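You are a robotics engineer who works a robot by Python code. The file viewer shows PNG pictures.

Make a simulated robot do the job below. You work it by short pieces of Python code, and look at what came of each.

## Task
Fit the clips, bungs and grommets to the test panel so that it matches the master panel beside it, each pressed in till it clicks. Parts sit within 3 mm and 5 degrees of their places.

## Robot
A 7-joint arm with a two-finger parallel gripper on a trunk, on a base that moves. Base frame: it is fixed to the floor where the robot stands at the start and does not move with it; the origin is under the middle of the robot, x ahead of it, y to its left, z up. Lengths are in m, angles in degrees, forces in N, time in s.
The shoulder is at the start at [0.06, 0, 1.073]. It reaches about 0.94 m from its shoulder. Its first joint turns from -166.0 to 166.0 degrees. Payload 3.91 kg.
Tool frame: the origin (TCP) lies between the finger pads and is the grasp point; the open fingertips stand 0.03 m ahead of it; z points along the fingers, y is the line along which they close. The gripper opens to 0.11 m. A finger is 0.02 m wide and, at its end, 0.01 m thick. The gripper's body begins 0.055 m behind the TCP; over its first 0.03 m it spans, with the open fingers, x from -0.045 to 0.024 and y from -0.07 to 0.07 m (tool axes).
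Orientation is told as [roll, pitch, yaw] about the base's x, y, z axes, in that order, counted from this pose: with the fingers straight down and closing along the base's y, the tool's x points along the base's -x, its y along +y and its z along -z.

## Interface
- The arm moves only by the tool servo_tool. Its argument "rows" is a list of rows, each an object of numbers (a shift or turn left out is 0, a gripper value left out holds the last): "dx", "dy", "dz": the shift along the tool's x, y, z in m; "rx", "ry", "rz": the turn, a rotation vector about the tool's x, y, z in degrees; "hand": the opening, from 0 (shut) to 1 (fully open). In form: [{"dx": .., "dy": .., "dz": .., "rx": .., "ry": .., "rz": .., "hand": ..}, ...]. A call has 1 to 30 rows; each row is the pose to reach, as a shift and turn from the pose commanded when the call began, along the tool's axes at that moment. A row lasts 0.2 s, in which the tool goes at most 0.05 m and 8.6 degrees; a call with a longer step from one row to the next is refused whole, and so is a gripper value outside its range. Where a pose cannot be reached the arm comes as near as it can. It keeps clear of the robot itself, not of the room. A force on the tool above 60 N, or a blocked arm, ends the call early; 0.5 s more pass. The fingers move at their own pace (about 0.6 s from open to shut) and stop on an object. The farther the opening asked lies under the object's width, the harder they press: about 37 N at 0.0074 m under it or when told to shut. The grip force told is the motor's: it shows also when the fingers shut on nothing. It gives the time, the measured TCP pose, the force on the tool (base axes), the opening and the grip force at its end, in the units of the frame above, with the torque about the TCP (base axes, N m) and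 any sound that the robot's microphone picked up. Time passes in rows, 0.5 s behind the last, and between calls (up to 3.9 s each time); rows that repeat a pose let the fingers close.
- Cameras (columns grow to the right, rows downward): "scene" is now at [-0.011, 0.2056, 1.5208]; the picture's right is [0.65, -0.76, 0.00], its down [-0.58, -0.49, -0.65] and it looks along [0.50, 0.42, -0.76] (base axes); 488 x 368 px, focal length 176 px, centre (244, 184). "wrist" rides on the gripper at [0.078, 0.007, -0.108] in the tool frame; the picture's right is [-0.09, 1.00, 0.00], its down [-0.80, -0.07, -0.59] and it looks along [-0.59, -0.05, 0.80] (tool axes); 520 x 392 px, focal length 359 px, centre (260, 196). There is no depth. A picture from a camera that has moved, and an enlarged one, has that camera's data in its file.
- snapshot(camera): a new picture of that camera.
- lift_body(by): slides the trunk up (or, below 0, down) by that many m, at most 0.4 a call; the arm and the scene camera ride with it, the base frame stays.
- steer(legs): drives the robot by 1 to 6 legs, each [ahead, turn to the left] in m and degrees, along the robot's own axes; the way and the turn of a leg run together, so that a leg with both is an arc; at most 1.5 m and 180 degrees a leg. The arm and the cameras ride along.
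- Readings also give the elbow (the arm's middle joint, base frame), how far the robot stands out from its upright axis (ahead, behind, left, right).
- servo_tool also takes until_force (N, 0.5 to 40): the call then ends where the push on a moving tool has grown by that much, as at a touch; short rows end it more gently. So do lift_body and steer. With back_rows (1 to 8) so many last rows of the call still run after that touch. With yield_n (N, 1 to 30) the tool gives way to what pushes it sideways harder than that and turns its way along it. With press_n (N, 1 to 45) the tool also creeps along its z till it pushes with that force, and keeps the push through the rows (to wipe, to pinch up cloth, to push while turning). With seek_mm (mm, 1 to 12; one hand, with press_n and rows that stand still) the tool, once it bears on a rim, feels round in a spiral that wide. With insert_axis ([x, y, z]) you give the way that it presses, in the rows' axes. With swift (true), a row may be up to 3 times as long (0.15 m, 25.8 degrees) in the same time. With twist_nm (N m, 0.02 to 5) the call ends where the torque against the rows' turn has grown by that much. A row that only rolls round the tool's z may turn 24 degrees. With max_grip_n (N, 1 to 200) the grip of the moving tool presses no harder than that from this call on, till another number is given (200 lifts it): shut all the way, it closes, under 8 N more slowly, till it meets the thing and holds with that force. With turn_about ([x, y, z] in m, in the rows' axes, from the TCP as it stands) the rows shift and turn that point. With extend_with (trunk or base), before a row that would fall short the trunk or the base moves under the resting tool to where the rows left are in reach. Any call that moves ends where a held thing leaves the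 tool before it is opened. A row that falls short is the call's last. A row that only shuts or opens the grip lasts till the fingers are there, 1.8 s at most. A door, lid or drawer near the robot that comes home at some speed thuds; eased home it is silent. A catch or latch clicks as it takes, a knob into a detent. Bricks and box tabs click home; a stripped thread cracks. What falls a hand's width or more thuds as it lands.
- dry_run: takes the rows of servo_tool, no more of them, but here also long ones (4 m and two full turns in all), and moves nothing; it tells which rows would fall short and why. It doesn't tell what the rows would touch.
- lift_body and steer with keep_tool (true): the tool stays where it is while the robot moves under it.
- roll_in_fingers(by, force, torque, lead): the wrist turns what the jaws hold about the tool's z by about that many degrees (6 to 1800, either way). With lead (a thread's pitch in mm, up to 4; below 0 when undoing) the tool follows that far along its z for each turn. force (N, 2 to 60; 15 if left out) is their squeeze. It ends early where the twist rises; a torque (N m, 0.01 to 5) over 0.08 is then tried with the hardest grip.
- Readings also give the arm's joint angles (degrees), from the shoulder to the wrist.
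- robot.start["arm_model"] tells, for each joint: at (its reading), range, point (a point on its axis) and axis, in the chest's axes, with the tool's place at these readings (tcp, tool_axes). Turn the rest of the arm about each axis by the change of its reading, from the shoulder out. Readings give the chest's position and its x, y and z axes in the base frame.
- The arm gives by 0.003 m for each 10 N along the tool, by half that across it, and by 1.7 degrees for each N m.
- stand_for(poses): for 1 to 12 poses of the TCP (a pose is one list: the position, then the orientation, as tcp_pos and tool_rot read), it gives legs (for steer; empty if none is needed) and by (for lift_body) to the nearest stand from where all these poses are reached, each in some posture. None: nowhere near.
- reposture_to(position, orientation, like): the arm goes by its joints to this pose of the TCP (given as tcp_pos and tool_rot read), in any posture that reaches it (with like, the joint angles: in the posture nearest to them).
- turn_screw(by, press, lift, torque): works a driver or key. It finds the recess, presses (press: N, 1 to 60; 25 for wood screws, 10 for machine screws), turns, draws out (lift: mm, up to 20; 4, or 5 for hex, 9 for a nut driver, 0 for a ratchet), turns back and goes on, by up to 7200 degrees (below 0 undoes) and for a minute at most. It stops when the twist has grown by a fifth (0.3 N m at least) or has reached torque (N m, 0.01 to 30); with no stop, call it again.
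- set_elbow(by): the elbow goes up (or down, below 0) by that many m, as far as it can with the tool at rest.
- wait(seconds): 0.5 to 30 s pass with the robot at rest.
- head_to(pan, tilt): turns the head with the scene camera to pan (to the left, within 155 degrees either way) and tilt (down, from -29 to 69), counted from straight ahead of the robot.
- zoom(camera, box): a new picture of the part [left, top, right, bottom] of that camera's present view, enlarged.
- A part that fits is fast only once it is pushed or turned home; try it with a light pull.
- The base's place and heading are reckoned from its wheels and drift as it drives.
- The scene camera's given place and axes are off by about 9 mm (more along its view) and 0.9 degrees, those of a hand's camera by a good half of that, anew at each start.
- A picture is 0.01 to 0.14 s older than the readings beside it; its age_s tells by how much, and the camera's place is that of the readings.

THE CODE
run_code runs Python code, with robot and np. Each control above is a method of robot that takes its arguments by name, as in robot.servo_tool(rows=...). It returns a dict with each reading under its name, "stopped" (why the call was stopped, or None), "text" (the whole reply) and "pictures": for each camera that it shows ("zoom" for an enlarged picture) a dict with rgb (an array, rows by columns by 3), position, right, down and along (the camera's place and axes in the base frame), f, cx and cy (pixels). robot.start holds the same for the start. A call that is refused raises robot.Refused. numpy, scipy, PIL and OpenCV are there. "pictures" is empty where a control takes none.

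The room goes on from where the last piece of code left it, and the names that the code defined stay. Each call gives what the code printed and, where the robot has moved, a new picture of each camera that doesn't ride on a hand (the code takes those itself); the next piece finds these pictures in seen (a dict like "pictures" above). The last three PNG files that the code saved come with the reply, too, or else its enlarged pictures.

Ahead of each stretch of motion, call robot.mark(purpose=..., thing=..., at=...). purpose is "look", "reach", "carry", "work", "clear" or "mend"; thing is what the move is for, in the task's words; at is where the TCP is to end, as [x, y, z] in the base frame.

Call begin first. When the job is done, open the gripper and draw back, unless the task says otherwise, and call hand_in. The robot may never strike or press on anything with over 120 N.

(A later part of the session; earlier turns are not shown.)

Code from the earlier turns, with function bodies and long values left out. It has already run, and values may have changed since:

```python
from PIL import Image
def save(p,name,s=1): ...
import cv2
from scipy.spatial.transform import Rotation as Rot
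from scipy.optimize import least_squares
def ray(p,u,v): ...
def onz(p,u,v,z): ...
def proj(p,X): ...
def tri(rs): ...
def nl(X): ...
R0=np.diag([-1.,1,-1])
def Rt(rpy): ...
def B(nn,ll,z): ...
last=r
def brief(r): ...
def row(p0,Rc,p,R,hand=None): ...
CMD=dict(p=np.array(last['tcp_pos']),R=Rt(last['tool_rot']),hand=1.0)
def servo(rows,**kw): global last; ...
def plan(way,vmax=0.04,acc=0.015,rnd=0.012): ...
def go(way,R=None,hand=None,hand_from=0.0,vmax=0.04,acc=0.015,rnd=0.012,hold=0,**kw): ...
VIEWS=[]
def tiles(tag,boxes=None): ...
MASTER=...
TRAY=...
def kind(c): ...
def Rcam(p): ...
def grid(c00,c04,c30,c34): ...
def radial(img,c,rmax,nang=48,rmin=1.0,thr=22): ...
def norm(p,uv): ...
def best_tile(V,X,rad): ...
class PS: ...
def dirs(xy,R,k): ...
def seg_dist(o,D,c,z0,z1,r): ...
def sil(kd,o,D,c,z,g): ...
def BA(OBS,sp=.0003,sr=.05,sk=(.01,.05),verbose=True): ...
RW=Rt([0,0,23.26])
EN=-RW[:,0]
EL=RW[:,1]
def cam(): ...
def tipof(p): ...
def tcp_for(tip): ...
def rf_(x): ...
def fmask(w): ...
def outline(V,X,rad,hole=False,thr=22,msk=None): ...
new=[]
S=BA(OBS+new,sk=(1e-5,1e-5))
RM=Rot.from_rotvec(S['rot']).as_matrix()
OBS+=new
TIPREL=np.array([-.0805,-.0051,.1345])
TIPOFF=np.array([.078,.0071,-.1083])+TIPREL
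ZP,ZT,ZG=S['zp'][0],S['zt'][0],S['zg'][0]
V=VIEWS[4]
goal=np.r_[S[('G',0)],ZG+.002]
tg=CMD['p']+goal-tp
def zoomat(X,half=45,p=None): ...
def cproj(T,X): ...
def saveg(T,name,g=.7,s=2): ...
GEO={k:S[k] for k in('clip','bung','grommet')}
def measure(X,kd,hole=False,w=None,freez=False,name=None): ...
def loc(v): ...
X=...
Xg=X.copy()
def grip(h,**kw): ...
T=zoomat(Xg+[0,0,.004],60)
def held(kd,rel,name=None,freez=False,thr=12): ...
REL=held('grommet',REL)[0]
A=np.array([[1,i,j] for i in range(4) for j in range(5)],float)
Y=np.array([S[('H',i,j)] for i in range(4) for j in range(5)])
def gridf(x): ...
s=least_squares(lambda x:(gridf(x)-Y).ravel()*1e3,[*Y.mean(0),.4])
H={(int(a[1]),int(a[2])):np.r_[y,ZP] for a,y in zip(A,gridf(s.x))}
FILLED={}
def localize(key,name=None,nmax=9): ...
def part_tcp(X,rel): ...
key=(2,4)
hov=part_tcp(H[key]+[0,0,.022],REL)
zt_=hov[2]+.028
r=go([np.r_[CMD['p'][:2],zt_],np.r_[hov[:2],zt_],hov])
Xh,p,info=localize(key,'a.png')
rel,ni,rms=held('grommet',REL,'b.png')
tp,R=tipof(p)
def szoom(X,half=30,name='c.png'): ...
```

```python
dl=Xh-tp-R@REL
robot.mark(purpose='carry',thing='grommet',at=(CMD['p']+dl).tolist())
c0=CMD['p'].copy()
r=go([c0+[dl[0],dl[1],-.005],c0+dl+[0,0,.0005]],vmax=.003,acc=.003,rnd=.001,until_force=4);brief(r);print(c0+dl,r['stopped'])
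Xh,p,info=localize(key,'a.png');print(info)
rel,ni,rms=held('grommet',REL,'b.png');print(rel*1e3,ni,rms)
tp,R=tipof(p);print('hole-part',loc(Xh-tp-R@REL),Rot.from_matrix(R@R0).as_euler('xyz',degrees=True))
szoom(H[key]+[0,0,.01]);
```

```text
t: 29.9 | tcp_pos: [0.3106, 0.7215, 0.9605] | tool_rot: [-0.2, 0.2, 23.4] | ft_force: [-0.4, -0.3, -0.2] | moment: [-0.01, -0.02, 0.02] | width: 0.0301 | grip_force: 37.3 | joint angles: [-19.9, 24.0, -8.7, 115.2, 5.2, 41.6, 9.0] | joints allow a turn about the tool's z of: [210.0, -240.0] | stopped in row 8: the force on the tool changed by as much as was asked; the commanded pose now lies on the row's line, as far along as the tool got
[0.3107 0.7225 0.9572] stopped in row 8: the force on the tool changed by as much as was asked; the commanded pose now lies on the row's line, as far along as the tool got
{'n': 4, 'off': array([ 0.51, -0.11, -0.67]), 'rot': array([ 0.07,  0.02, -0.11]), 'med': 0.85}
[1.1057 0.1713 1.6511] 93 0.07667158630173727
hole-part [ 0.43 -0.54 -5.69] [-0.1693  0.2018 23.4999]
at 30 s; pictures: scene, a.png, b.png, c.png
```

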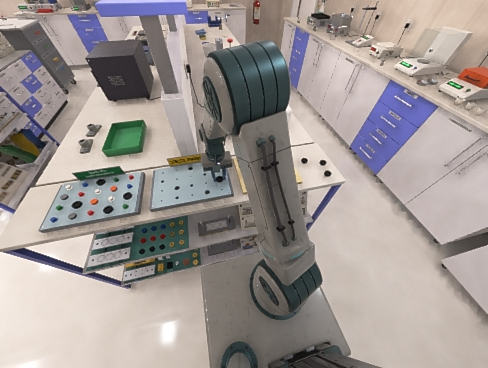

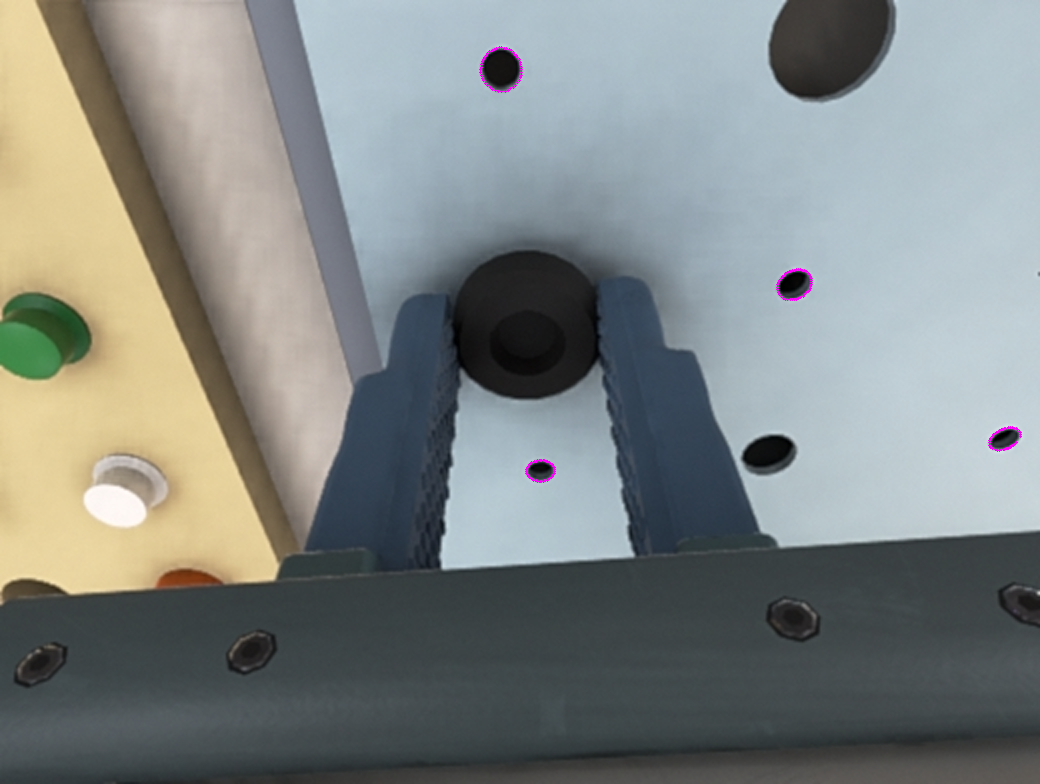

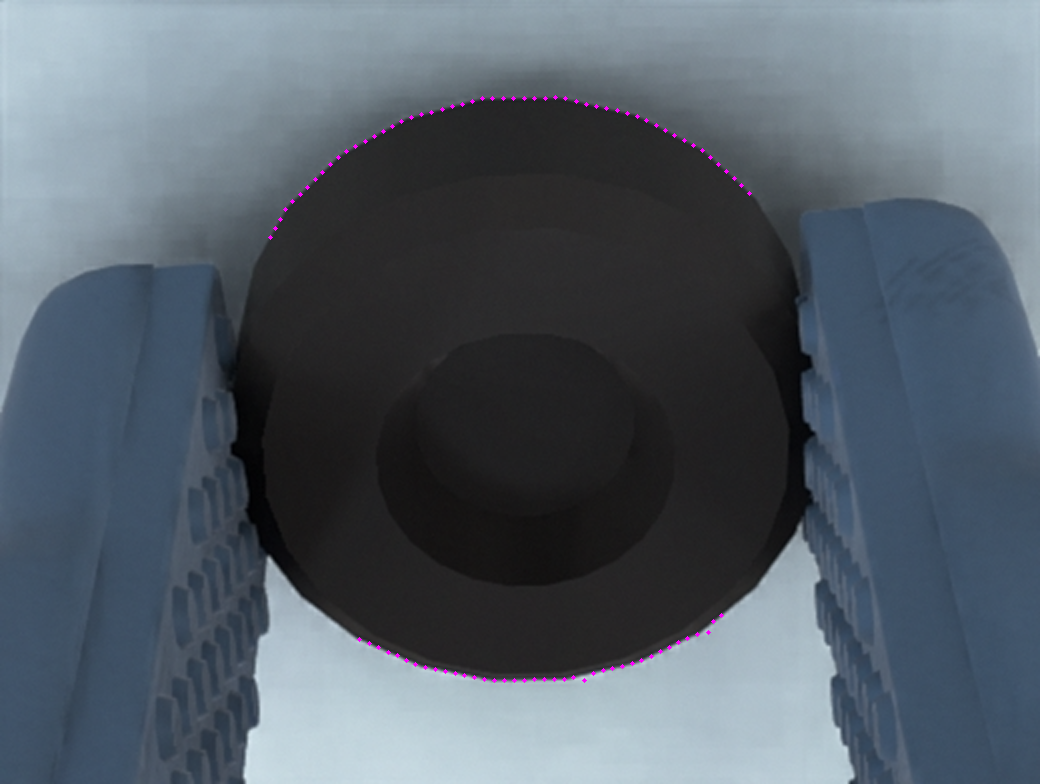

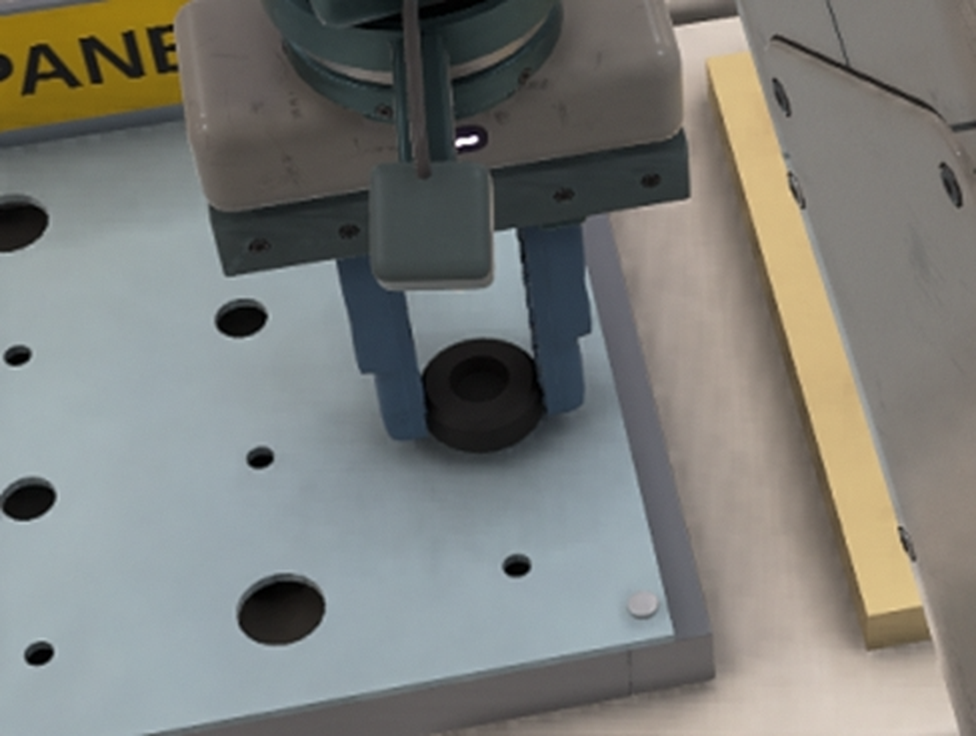

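```python
dl=Xh-tp-R@REL
CMD['R']=RW
robot.mark(purpose='work',thing='grommet',at=(CMD['p']+dl).tolist())
c0=CMD['p'].copy()
r=go([c0+[dl[0]*.7,dl[1]*.7,-.001],c0+[dl[0]*.7,dl[1]*.7,dl[2]-.007]],vmax=.003,acc=.003,rnd=0,hold=2);brief(r);print(CMD['p'],r['stopped'])
def status(key,kd,pics=True):
    Xh,p,info=localize(key,'a.png' if pics else None)
    rel,ni,rms=held(kd,REL,'b.png' if pics else None)
    tp,R=tipof(p);print(info,'| held',np.round(rel*1e3,2),ni,round(rms,2),'| hole-part',loc(Xh-tp-R@REL),np.round(Rot.from_matrix(R@R0).as_euler('xyz',degrees=True),2))
    if pics: szoom(H[key]+[0,0,.01])
    return Xh-tp-R@REL,rel
dl,rel=status(key,'grommet')
```

```text
t: 31.5 | tcp_pos: [0.3112, 0.7206, 0.9561] | tool_rot: [-0.1, -0.1, 23.5] | ft_force: [4.5, 0.3, 18.3] | mean force: [3.56, -0.36, 17.81] | moment: [0.01, -0.02, 0.01] | width: 0.0301 | grip_force: 36.9 | joint angles: [-19.7, 24.6, -8.6, 115.5, 5.4, 40.3, 8.8] | joints allow a turn about the tool's z of: [210.0, -240.0] | heard: snap
[0.311  0.7213 0.9478] None
{'n': 3, 'off': array([-0.13, -1.15, -1.92]), 'rot': array([ 0.02, -0.01, -0.  ]), 'med': 0.7} | held [1.11 0.15 1.65] 94 0.05 | hole-part [-0.    0.09  0.02] [-0.07 -0.2  23.33]
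at 32 s; pictures: scene, a.png, b.png, c.png
```

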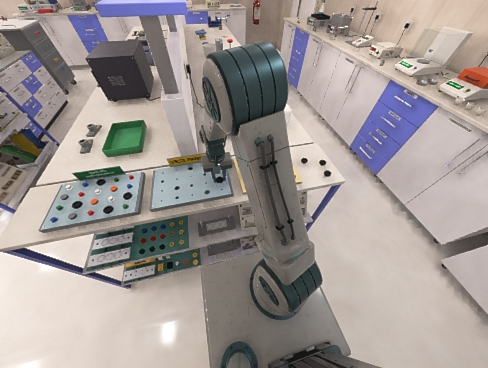

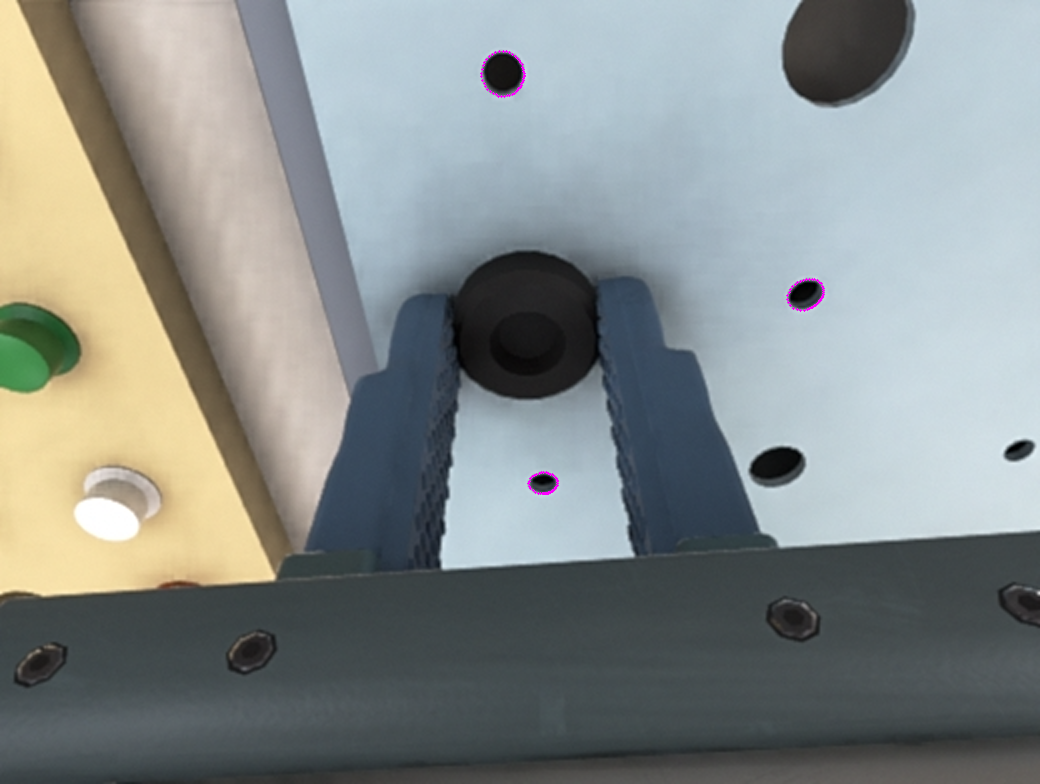

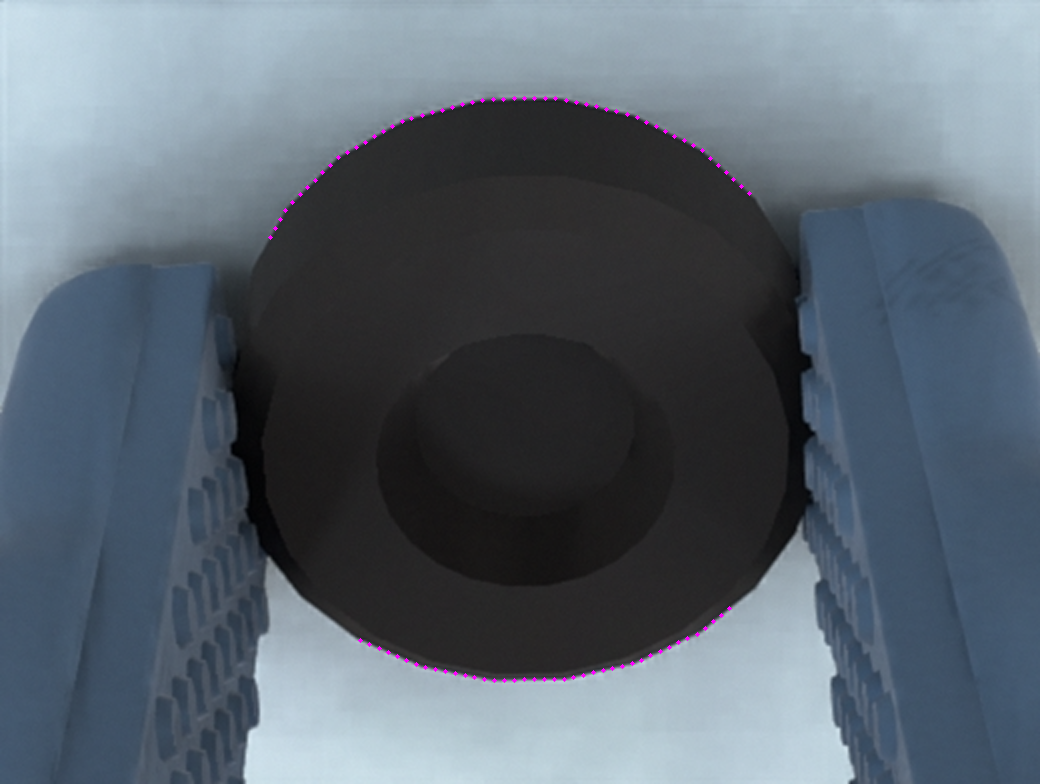

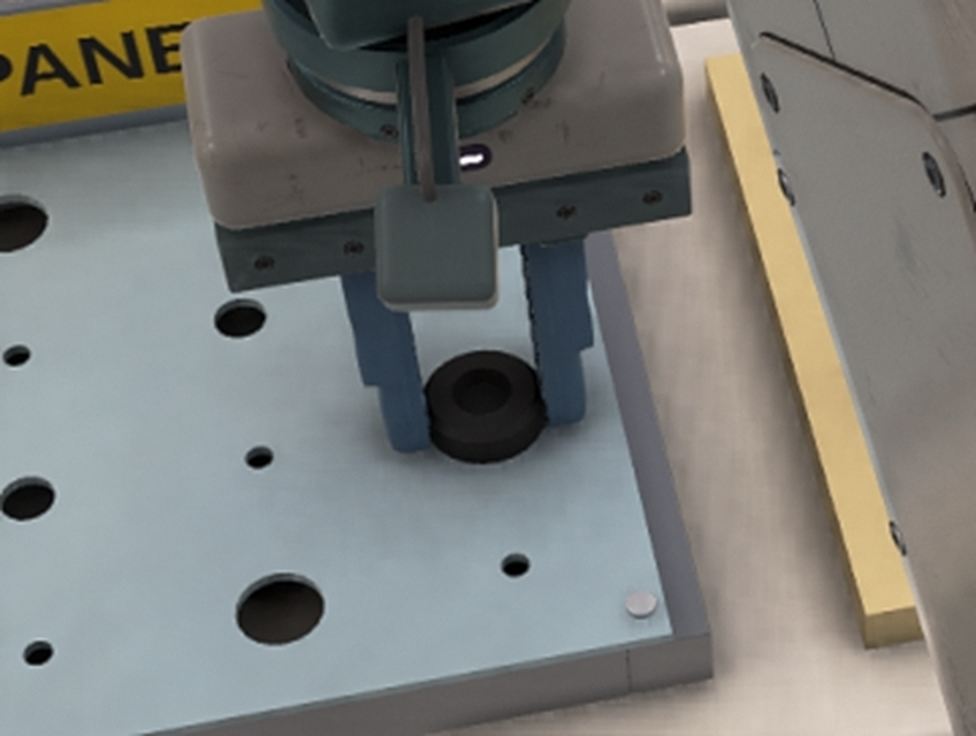

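```python
robot.mark(purpose='work',thing='grommet (light pull check)',at=(CMD['p']+[0,0,.007]).tolist())
r=go(CMD['p']+[0,0,.009],vmax=.005,acc=.008,hold=2);brief(r);print(r.keys())
dl,rel=status(key,'grommet',False)
```

```text
t: 32.4 | tcp_pos: [0.3113, 0.7207, 0.9561] | tool_rot: [-0.1, 0.0, 23.5] | ft_force: [5.7, 0.7, -4.8] | mean force: [5.61, 1.01, -5.26] | moment: [0.05, -0.17, 0.01] | width: 0.0301 | grip_force: 37.3 | joint angles: [-19.8, 24.3, -8.6, 115.7, 5.3, 40.3, 8.9] | joints allow a turn about the tool's z of: [210.0, -240.0]
dict_keys(['stopped', 'text', 't', 'tcp_pos', 'tool_rot', 'ft_force', 'mean force', 'moment', 'width', 'grip_force', 'joint angles', 'elbow', "joints allow a turn about the tool's z of", 'trunk travel left (down, up)', 'robot x, y, heading', 'stands out', 'chest position', 'chest axes', 'head pan, tilt', 'pictures'])
{'n': 3, 'off': array([-0.2 , -1.16, -1.98]), 'rot': array([ 0.02, -0.01, -0.  ]), 'med': 0.66} | held [1.1  0.15 1.65] 93 0.05 | hole-part [ 0.01  0.09 -0.02] [-0.09 -0.11 23.33]
at 32 s; pictures: scene, 154_zoom.png, 155_zoom.png, 157_zoom.png
```

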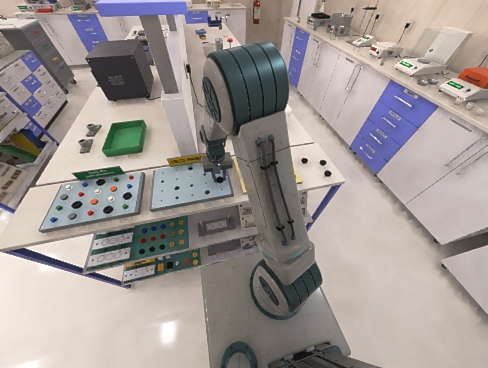

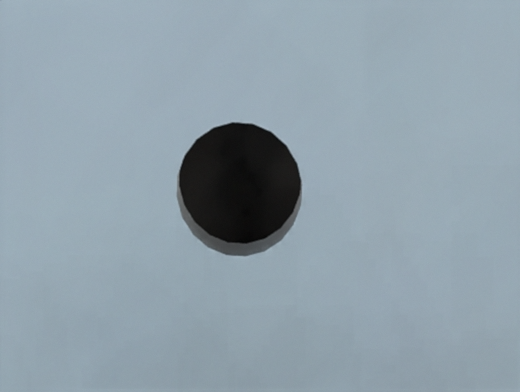

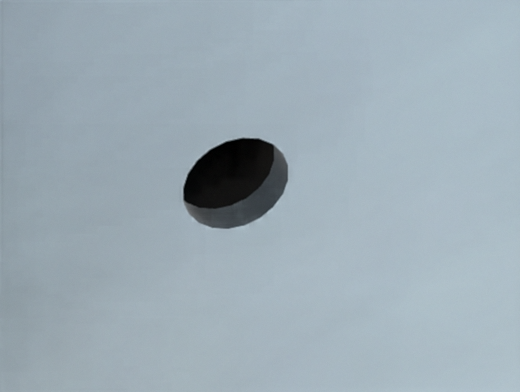

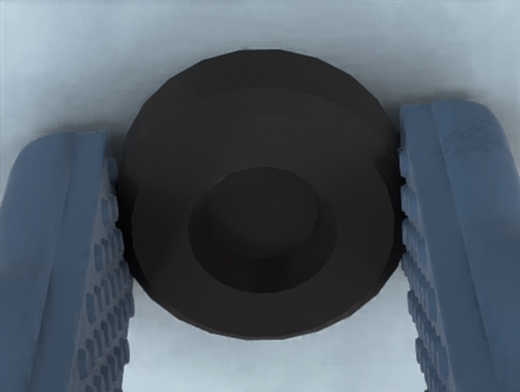

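```python
LM={}
for k,X in H.items(): kd=kind(MASTER[k[0]][k[1]]);LM[('H',)+k]=dict(X=X.copy(),kd=kd,r=S['h'+kd][0]-.00003)
for i in range(4):
    for j in range(5):
        xy=S[('K',i,j)] if ('K',i,j) in S else (S[('K',i,j-1)]+S[('K',i,j+1)])/2
        LM[('K',i,j)]=dict(X=np.r_[xy,ZT],kd=None,r=S['hk'][0]) if TRAY[i][j] is None else dict(X=np.r_[xy,ZT],kd=kind(TRAY[i][j]),r=None)
for i in (1,2,3): LM[('G',i)]=dict(X=np.r_[S[('G',i)],ZG],kd='grommet',r=None)
HOLD=None
def locate(near,name=None,nmax=7,skip=()):
    """true fingertip middle and tool axes in the map's frame, from the landmarks in view"""
    p=cam();msk=fmask(last['width']).copy();tp,R=tipof(p)
    if HOLD:
        rr=GEO[HOLD][0]
        for zz,r_ in[(-.007,rr+.001),(.002,rr+.002)]+[(z_,S['h'+HOLD][0]+.002) for z_ in(.008,.012,.016,.02)]:
            c=cproj(p,tp-[0,0,zz]);cv2.circle(msk,(int(c[0]),int(c[1])),int(r_/(.155+.8*zz)*359),1,-1)
    cand=[]
    for k,L in LM.items():
        if k in skip: continue
        hole=L['r'] is not None;X=L['X'];rad=(L['r']+.004) if hole else GEO[L['kd']][0]+.006;Xc=X+[0,0,0 if hole else .004]
        dist=(Xc-p['position'])@p['along']
        if dist<.05: continue
        c=cproj(p,Xc);rp=rad*359/dist*(1+.25*((c-[260,196])**2).sum()/359**2)
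        if min(c[0],c[1],520-c[0],392-c[1])<rp*.4: continue
        mm=np.zeros_like(msk);cv2.circle(mm,(int(c[0]),int(c[1])),int(rp),1,-1);fr=(mm&msk).sum()/max(mm.sum(),1)
        if fr>.4: continue
        cand.append((np.linalg.norm(X-LM[near]['X'])+fr*.1+(0 if hole else .02)+(0 if k[0]==near[0] else .1),k,L,Xc,rp))
    cand.sort(key=lambda a:a[0]);ob=[];vis=cv2.resize(p['rgb'],None,fx=2,fy=2,interpolation=cv2.INTER_CUBIC)
    for _,k,L,Xc,rp in cand[:nmax]:
        T=zoomat(Xc,max(44,rp*1.45),p);c=cproj(T,Xc);rz=rp*T['f']/359
        pts=radial(T['rgb'],c,rz,nang=60,thr=12)
        if len(pts)<12: continue
        xy=norm(T,pts);cc=norm(T,c);dv=xy-cc;dv/=np.linalg.norm(dv,axis=1,keepdims=True);ok=np.ones(len(xy),bool)
        for q in (xy,cc+dv*rz/T['f']):
            uv=np.clip((q*359+[260,196]).astype(int),0,[519,391]);ok&=msk[uv[:,1],uv[:,0]]==0
        if ok.sum()<12: continue
        ob.append((k,L,xy[ok]))
    Rc=Rcam(p)@RM;o=p['position']
    def e(x,split=False):
        Rr=Rot.from_rotvec(x[3:]).as_matrix()@Rc;out=[]
        for k,L,xy in ob:
            D=dirs(xy,Rr,[0,0]);X=L['X']
            v=seg_dist(o+x[:3],D,X[:2],X[2],X[2],L['r']) if L['r'] else sil(L['kd'],o+x[:3],D,X[:2],X[2],GEO[L['kd']])
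            out.append(v if split else v/((.0002 if L['r'] else .0003)*(1 if k[0]==near[0] else 3)))
        return out if split else np.concatenate(out+[x[:3]/.002,x[3:]/np.radians(.06)])
    x=least_squares(e,np.zeros(6),x_scale=1e-3,loss='soft_l1').x
    s=least_squares(e,x,x_scale=1e-3,loss='cauchy',f_scale=2);x=s.x;es=e(x,True)
    for (k,L,xy),ee in zip(ob,es):
        for q,v in zip(xy,ee): cv2.circle(vis,(int((q[0]*359+260)*2),int((q[1]*359+196)*2)),1,(255,0,255) if abs(v)<.0005 else (0,255,255),-1)
    if name: Image.fromarray(vis[:600]).save(name)
    dR=Rot.from_rotvec(x[3:]).as_matrix();R=dR@R;tp=o+x[:3]+R@TIPREL;ea=np.abs(np.concatenate(es)) if es else np.array([9.])
    return dict(tip=tp,R=R,o=o+x[:3],Rc=dR@Rc,ob=ob,n=len(ob),off=x[:3],med=np.median(ea)*1e3,inl=(ea<.0005).mean(),vis=vis[:600],p=p)
def tell(L,tag):
    print(f"  {tag}: n={L['n']} med={L['med']:.2f} inl={L['inl']:.2f} off={loc(L['off'])} true-cmd={loc(L['tip']-CMD['p']-RW@TIPOFF)} rpy={np.round(Rot.from_matrix(L['R']@R0).as_euler('xyz',degrees=True),2)}")
def short(r,tag):
    ex=[l for l in r['text'].split('\n') if l.startswith(('heard','stopped')) or ':' not in l]
    print(f"  {tag}: t={r['t']} tcp={r['tcp_pos']} F={r.get('mean force',r['ft_force'])} w={r['width']} g={r['grip_force']} chest_z={r['chest position'][2]}",*ex,r['stopped'] or '')
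OPEN=dict(grommet=.046,bung=.038,clip=.032)
GRIPZ=dict(grommet=.002,bung=.002,clip=.0035)
ZTR=ZP+.045+TIPOFF[2]   # TCP height in transit
def release(key,nxt):
    global HOLD
    up=np.r_[CMD['p'][:2],ZP+.028+TIPOFF[2]]
    robot.mark(purpose='clear',thing=NAME(MASTER[key[0]][key[1]]),at=up.tolist())
    h=OPEN[HOLD]/.11
    Q,t=plan([up],.02,.012)
    r=servo([dict(hand=h)]+[row(CMD['p'],CMD['R'],q,CMD['R']) for q in Q]);CMD['hand']=h;short(r,'clear');assert not r['stopped'];CMD['p']=up
    LM[('H',)+key]['r']=None;FILLED[key]=H[key];HOLD=None
def NAME(c): return 'grommet' if c=='grommet' else c+' '+kind(c)
def colour(src): return 'grommet' if src[0]=='G' else TRAY[src[1]][src[2]]
def fitpart(L,src,freez=False):
    xy=[o[2] for o in L['ob'] if o[0]==src][0];D=dirs(xy,L['Rc'],[0,0]);X=LM[src]['X'];kd=LM[src]['kd']
    e=lambda x:1e3*sil(kd,L['o'],D,x[:2],x[2] if freez else X[2],GEO[kd])
    x=least_squares(e,X if freez else X[:2],x_scale=1e-3,loss='soft_l1',f_scale=.3).x
    s=least_squares(e,x,x_scale=1e-3,loss='cauchy',f_scale=.2)
    return (s.x if freez else np.r_[s.x,X[2]]),int((np.abs(s.fun)<.4).sum())
def reach(src,above=0.):
    global REL,LL
    kd=LM[src]['kd'];tg=tcp_for(LM[src]['X']+[0,0,GRIPZ[kd]+above])
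    robot.mark(purpose='reach',thing=NAME(colour(src)),at=tg.tolist())
    c=CMD['p'];u=(tg-c)*[1,1,0];u/=np.linalg.norm(u)
    z1=ZP+.036+TIPOFF[2]
    r=go([np.r_[(c+u*.03)[:2],z1],np.r_[tg[:2],z1],tg],hand=OPEN[kd]/.11,vmax=.045,acc=.012,rnd=.009);short(r,'reach');assert not r['stopped']
    return look_src(src)
def look_src(src):
    global REL,LL
    LL=locate(src,'a.png');tell(LL,'at part')
    X,ni=fitpart(LL,src);REL=LL['R'].T@(X-LL['tip']);print('  part from tip (tool axes, mm)',np.round(REL*1e3,2),ni,'moved',loc(X-LM[src]['X']))
    return REL,ni
HOLD='grommet'
release((2,4),None)
reach(('G',1))
```

```text
clear: t=34.8 tcp=[0.3091, 0.7209, 0.9823] F=[-0.2, 0.6, 0.3] w=0.0459 g=0.1 chest_z=1.0732 
  reach: t=37.9 tcp=[0.5155, 0.3513, 0.9419] F=[-0.4, 0.0, 0.5] w=0.0459 g=0.1 chest_z=1.0732 
  at part: n=4 med=0.05 inl=0.98 off=[ 1.38 -0.32  1.35] true-cmd=[0.87 0.8  2.17] rpy=[-0.   -0.06 23.34]
  part from tip (tool axes, mm) [ 0.86 -0.79  4.16] 53 moved [0.02 0.02 0.  ]
at 38 s; pictures: scene, a.png
```

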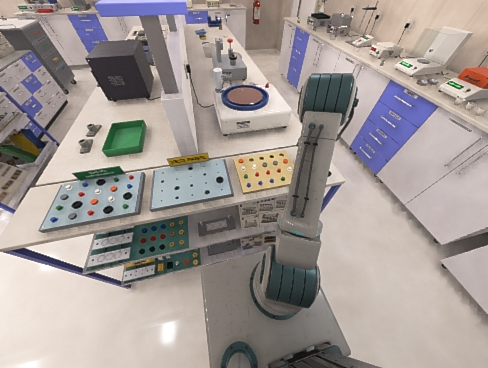

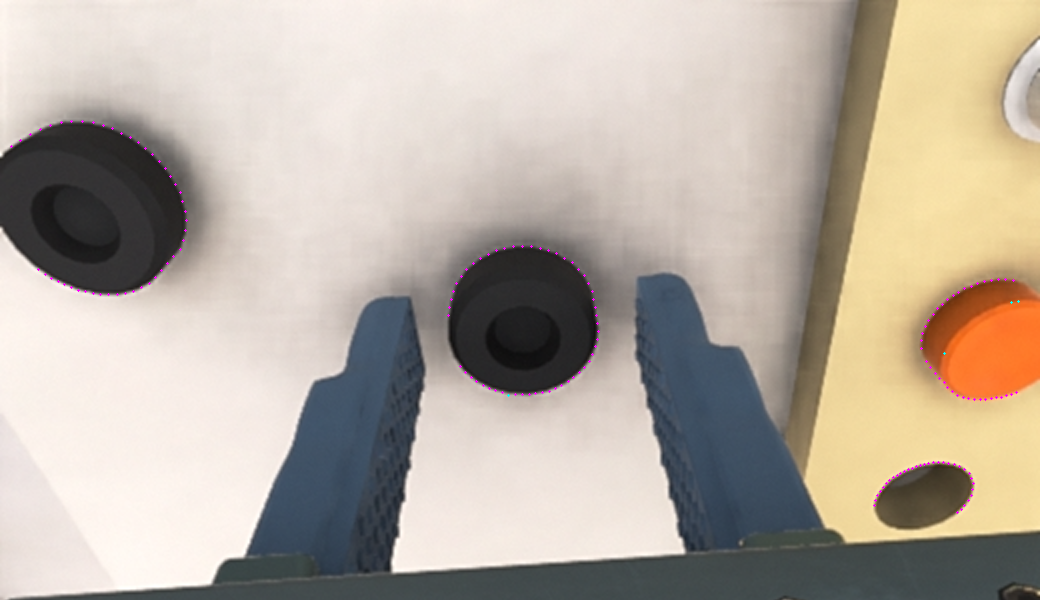

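```python
def sync(L,g=1.0): CMD['p']=CMD['p']+g*(L['tip']-CMD['p']-RW@TIPOFF)
def pick(src,g=.5):
    global REL,HOLD,LL
    kd=LM[src]['kd'];X=LL['tip']+LL['R']@REL;dv=X+[0,0,GRIPZ[kd]]-LL['tip'];sync(LL,g);e=loc(dv)
    robot.mark(purpose='reach',thing=NAME(colour(src)),at=(CMD['p']+dv).tolist())
    moved=abs(e[0])>1.6 or abs(e[1])>1.3 or abs(e[2])>.8
    if moved:
        a=row(CMD['p'],CMD['R'],CMD['p']+dv,CMD['R']);rows=[a,dict(a,hand=0.)];CMD['p']=CMD['p']+dv;rel0=np.array([0,0,GRIPZ[kd]])
    else: rows=[dict(hand=0.)];rel0=REL*[1,0,1]
    r=servo(rows);CMD['hand']=0;short(r,'grip'+(' (trimmed)' if moved else ''));assert not r['stopped']
    HOLD=kd;LM[src]['gone']=True
    LL=locate(src,skip=[k for k in LM if LM[k].get('gone')]);tell(LL,'gripped')
    fz=held(kd,rel0,freez=True);zl=(LL['tip'][2]-X[2])
    if moved: rel0[2]=zl if LL['n']>=2 else np.mean([rel0[2],fz[0][2]])
    REL,ni,rms=held(kd,rel0,'b.png');print('  REL',np.round(REL*1e3,2),ni,round(rms,2),'| z by landmarks',round(zl*1e3,2),'| free fit',np.round(fz[0]*1e3,2))
    del LM[src]
HOV=dict(grommet=.016,bung=.024,clip=.028)
def carry(key):
    global LL,DL
    kd=HOLD;hov=part_tcp(H[key]+[0,0,HOV[kd]],REL);z1=hov[2]+.026
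    robot.mark(purpose='carry',thing=NAME(MASTER[key[0]][key[1]]),at=hov.tolist())
    r=go([np.r_[CMD['p'][:2],z1],np.r_[hov[:2],z1],hov],vmax=.045,acc=.012,rnd=.009);short(r,'carry');assert not r['stopped']
    return look_hole(key)
def look_hole(key,tag='over hole'):
    global LL,DL
    LL=locate(('H',)+key,'a.png');tell(LL,tag)
    rel,ni,rms=held(HOLD,REL,'b.png');DL=H[key]-LL['tip']-LL['R']@REL
    print('  held shift',np.round((rel-REL)*1e3,2),ni,round(rms,2),'| hole-part',loc(DL));return rel
pick(('G',1),g=.8)
carry((0,2));szoom(H[(0,2)]+[0,0,.01]);
```

```text
grip (trimmed): t=38.9 tcp=[0.5146, 0.3499, 0.9399] F=[0.1, 0.4, 0.8] w=0.0303 g=37.3 chest_z=1.0732 
  gripped: n=2 med=0.04 inl=1.00 off=[1.48 0.08 1.13] true-cmd=[ 0.34 -0.43  0.4 ] rpy=[ 0.1   0.13 23.35]
  REL [ 0.45 -0.02  1.97] 92 0.09 | z by landmarks 1.97 | free fit [0.68 0.   1.57]
  carry: t=43.1 tcp=[0.3516, 0.8696, 0.9714] F=[0.9, -0.3, -0.2] w=0.0303 g=36.7 chest_z=1.0729 
  over hole: n=6 med=0.19 inl=1.00 off=[ 0.2  -0.52  0.97] true-cmd=[-2.66  0.89  0.1 ] rpy=[-0.06  0.17 23.32]
  held shift [0.04 0.   0.  ] 57 0.06 | hole-part [  2.67  -0.89 -16.1 ]
at 43 s; pictures: scene, a.png, b.png, c.png
```

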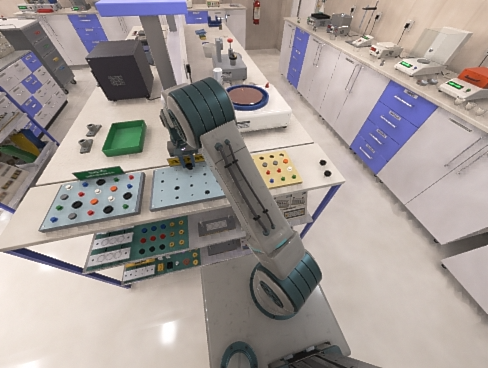

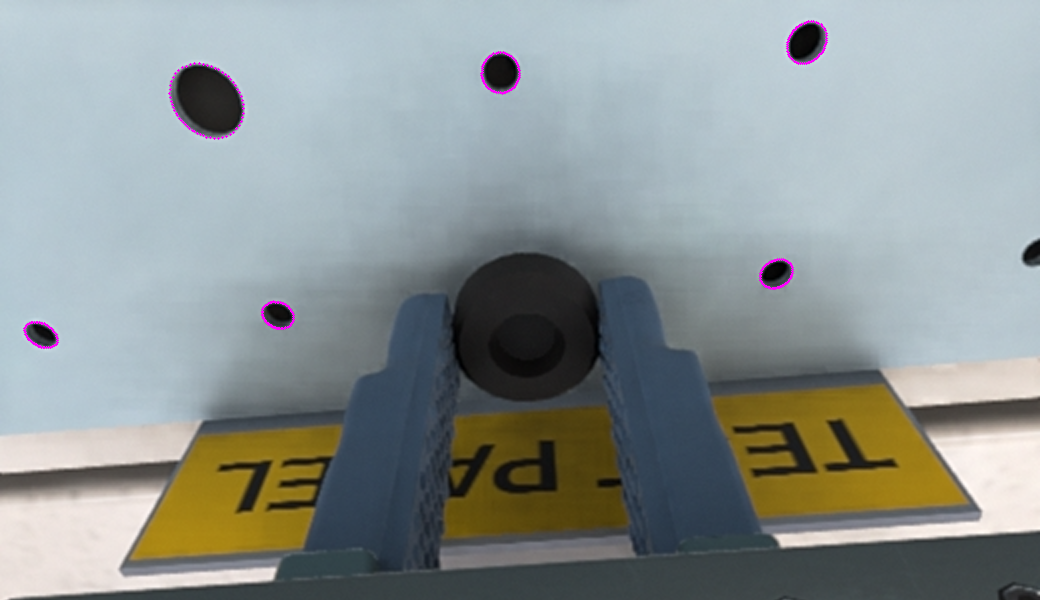

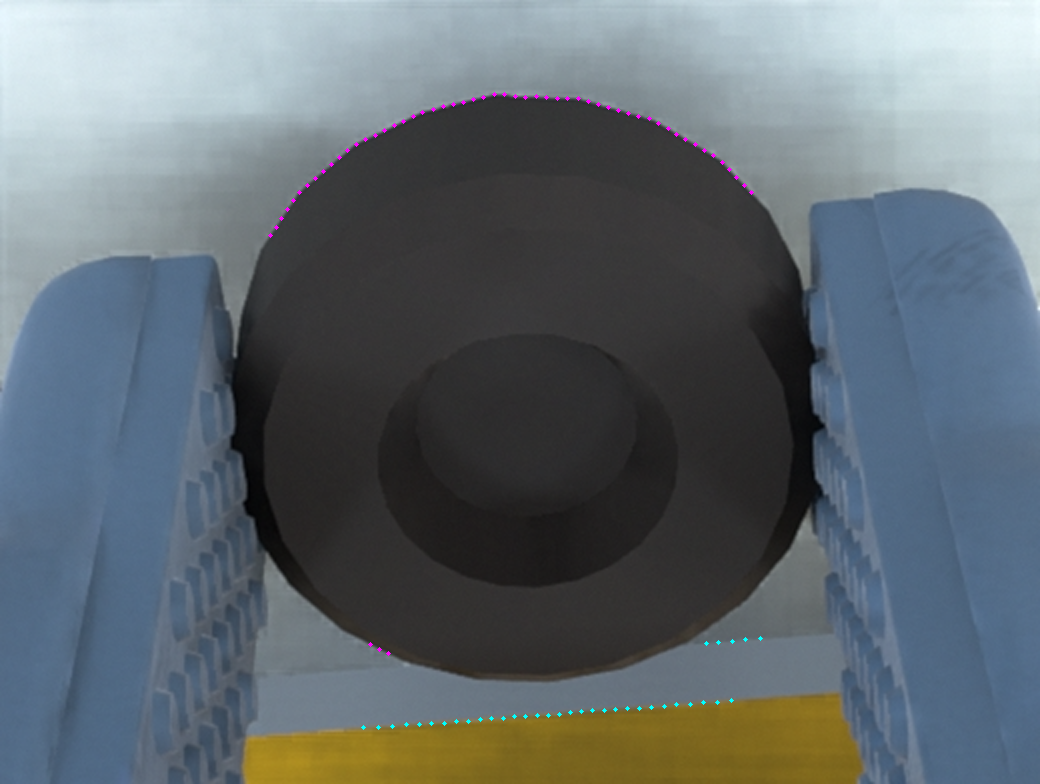

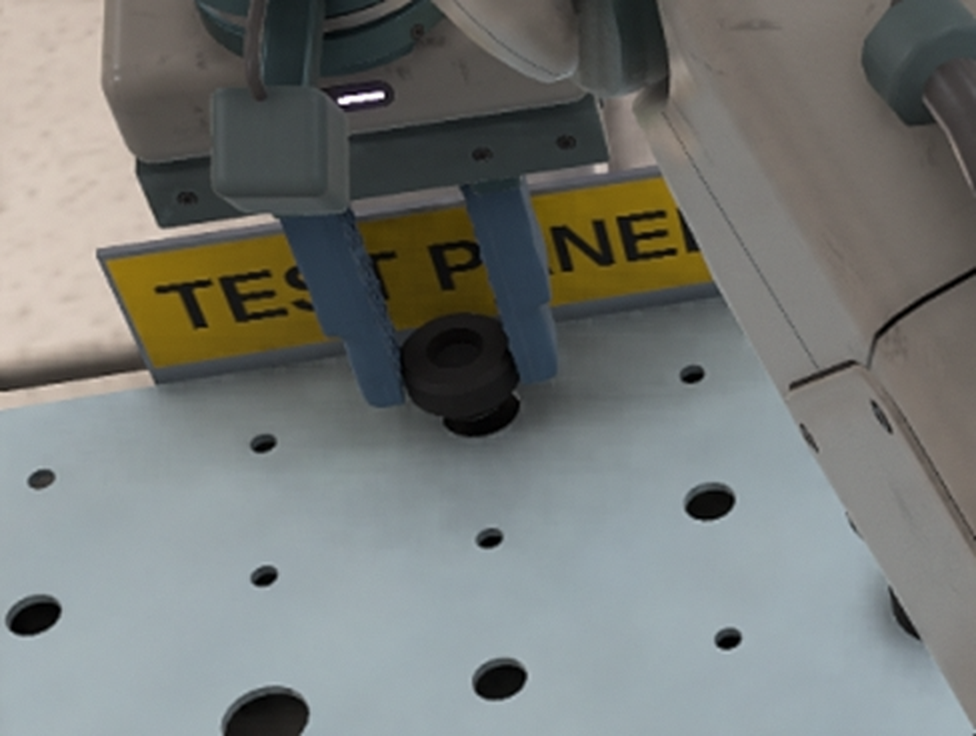

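```python
def press(key,over=.007,guard=34):
    kd=HOLD;dl=DL.copy();sync(LL,.5);c0=CMD['p'].copy()
    robot.mark(purpose='work',thing=NAME(MASTER[key[0]][key[1]]),at=(c0+dl).tolist())
    r=go([c0+[dl[0],dl[1],-.002],c0+dl+[0,0,-over]],vmax=.004,acc=.004,rnd=.0008,hold=2,until_force=guard);short(r,'press');CMD['R']=RW
    rel=look_hole(key,'pressed')
    return ('snap' in r['text'] or 'click' in r['text']) and not r['stopped'] and abs(DL[2])<.0009 and np.linalg.norm(DL[:2])<.001
def pull(key,F=5):
    fz=last.get('mean force',last['ft_force'])[2];dz=(fz+F)/2560
    robot.mark(purpose='work',thing=NAME(MASTER[key[0]][key[1]])+' (light pull check)',at=[float(v) for v in last['tcp_pos']])
    r=go(CMD['p']+[0,0,dz],vmax=.006,acc=.009,hold=2);short(r,'pull')
    look_hole(key,'pulled')
    return r['mean force'][2]<-2 and abs(DL[2])<.001
ok=press((0,2));print(ok)
if ok: print(pull((0,2)))
```

```text
press: t=45.0 tcp=[0.355, 0.8704, 0.9561] F=[-1.84, -0.52, 14.66] w=0.0303 g=37.6 chest_z=1.0724 heard: snap 
  pressed: n=5 med=0.17 inl=1.00 off=[-1.38  0.96  1.61] true-cmd=[-1.07  0.37  6.75] rpy=[ 0.1  -0.1  23.35]
  held shift [-0.  0.  0.] 94 0.09 | hole-part [-0.27  0.07  0.3 ]
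True
  pull: t=45.9 tcp=[0.355, 0.8704, 0.9561] F=[-0.99, -0.7, -1.77] w=0.0303 g=37.1 chest_z=1.0721 
  pulled: n=5 med=0.18 inl=1.00 off=[-1.32  1.03  1.65] true-cmd=[-1.08  0.37 -0.91] rpy=[ 0.06 -0.01 23.35]
  held shift [-0.01  0.    0.  ] 94 0.08 | hole-part [-0.26  0.07  0.28]
False
at 46 s; pictures: scene, a.png, b.png
```

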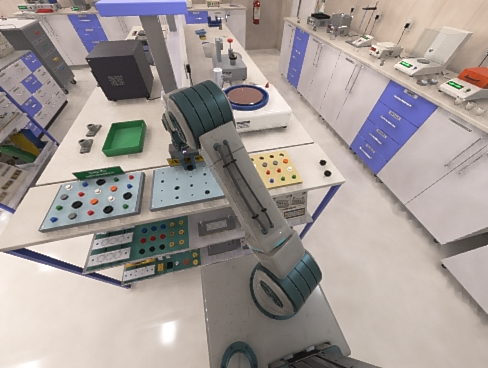

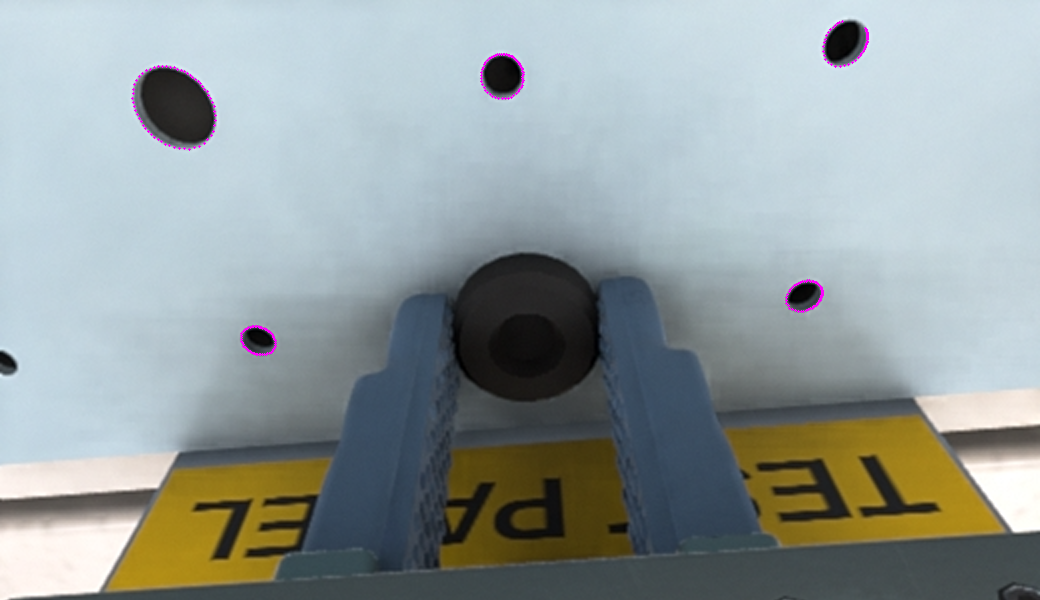

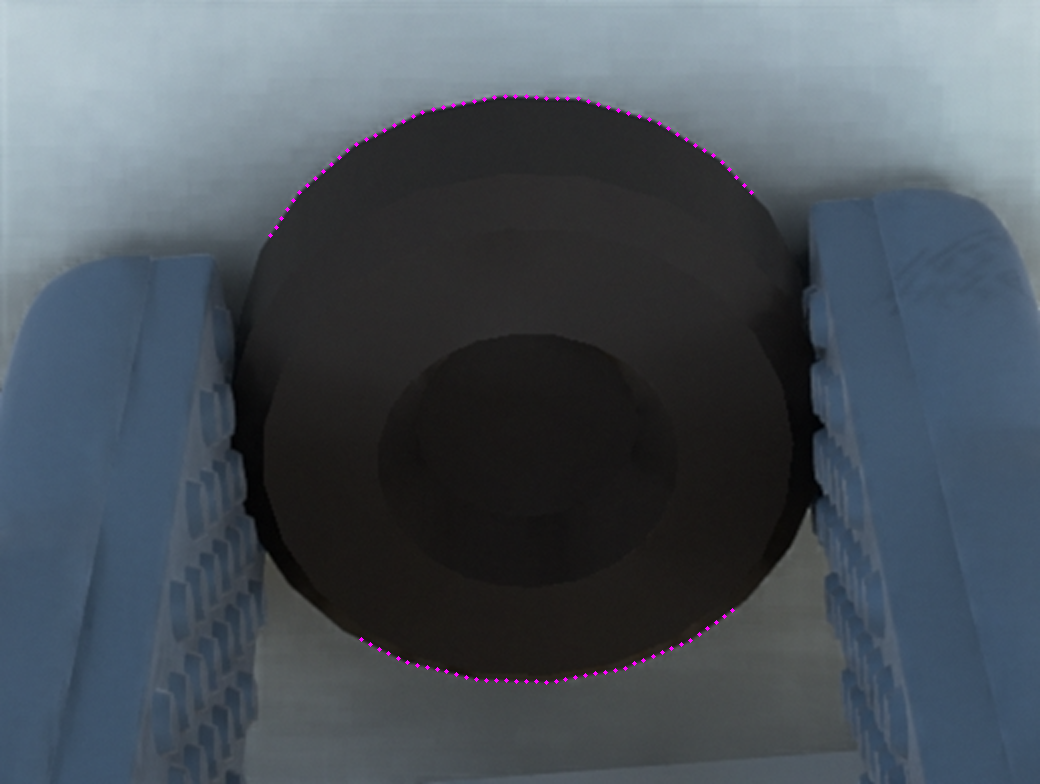

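```python
def pull(key,up=.0025):
    dz=(LL['tip']-CMD['p']-RW@TIPOFF)[2]+up
    fz=last.get('mean force',last['ft_force'])[2]
    robot.mark(purpose='work',thing=NAME(MASTER[key[0]][key[1]])+' (light pull check)',at=[float(v) for v in last['tcp_pos']])
    r=go(CMD['p']+[0,0,dz],vmax=.006,acc=.009,hold=2);short(r,'pull')
    look_hole(key,'pulled')
    return r['mean force'][2]<-1.5 and abs(DL[2])<.001
def cycle(prev,src,key,**kw):
    assert colour(src)==MASTER[key[0]][key[1]] and key not in FILLED
    print('==',colour(src),src,'->',key)
    release(prev,None)
    rel,ni=reach(src);assert ni>=20 and LL['inl']>.7 and np.abs(rel[:2]).max()<.004,'check reach'
    pick(src);assert abs(last['width']-WID[HOLD])<.002,'check grip'
    rel=carry(key);assert LL['n']>=2 and LL['inl']>.7 and np.linalg.norm(DL[:2])<.0045 and np.linalg.norm(rel-REL)<.0006,'check carry'
    assert press(key,**kw),'check press'
    assert pull(key),'check pull'
WID=dict(grommet=.0302,bung=.022,clip=.014)
cycle((0,2),('G',3),(2,1));szoom(H[(2,2)],50);
```

```text
== grommet ('G', 3) -> (2, 1)
  clear: t=47.4 tcp=[0.3557, 0.8699, 0.982] F=[-0.1, 0.2, 0.0] w=0.0463 g=0.1 chest_z=1.0722 
  reach: t=51.7 tcp=[0.5183, 0.262, 0.9398] F=[0.2, 1.1, 0.1] w=0.0463 g=0.1 chest_z=1.0723 
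  at part: n=1 med=0.04 inl=1.00 off=[ 0.75 -0.68  0.49] true-cmd=[ 1.46 -1.82  0.07] rpy=[ 0.11  0.02 23.28]
  part from tip (tool axes, mm) [1.46 1.82 2.08] 55 moved [-0.  0.  0.]
  grip (trimmed): t=52.7 tcp=[0.5159, 0.2627, 0.9404] F=[-0.6, -0.1, 0.1] w=0.0302 g=37.1 chest_z=1.0723 
  gripped: n=0 med=9000.00 inl=0.00 off=[0. 0. 0.] true-cmd=[ 0.81 -0.41 -0.38] rpy=[ 0.01 -0.04 23.37]
  REL [0.5  0.   2.04] 93 0.07 | z by landmarks 1.58 | free fit [0.47 0.   2.08]
  carry: t=57.2 tcp=[0.2367, 0.8868, 0.9724] F=[-0.2, -0.5, -0.7] w=0.0302 g=36.8 chest_z=1.0723 
  over hole: n=7 med=0.18 inl=1.00 off=[-0.77  0.97  1.1 ] true-cmd=[-2.5   0.72 -0.11] rpy=[ 0.01  0.07 23.33]
  held shift [0.01 0.01 0.  ] 93 0.07 | hole-part [  2.51  -0.72 -15.89]
  press: t=59.2 tcp=[0.2394, 0.8853, 0.9563] F=[-0.41, -0.7, 14.64] w=0.0302 g=36.6 chest_z=1.0722 heard: snap 
  pressed: n=7 med=0.18 inl=1.00 off=[1.27 0.35 0.25] true-cmd=[-1.47  0.34  7.31] rpy=[-0.01 -0.02 23.37]
  held shift [-0.    0.01  0.  ] 94 0.06 | hole-part [ 0.21  0.02 -0.37]
  pull: t=60.1 tcp=[0.2395, 0.8853, 0.9563] F=[0.09, 2.4, -6.46] w=0.0302 g=37.3 chest_z=1.0718 
  pulled: n=7 med=0.18 inl=1.00 off=[1.27 0.34 0.16] true-cmd=[-1.46  0.34 -2.48] rpy=[ 0.03  0.04 23.43]
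  held shift [0.01 0.01 0.  ] 94 0.06 | hole-part [ 0.2   0.02 -0.39]
at 60 s; pictures: scene, a.png, b.png, c.png
```

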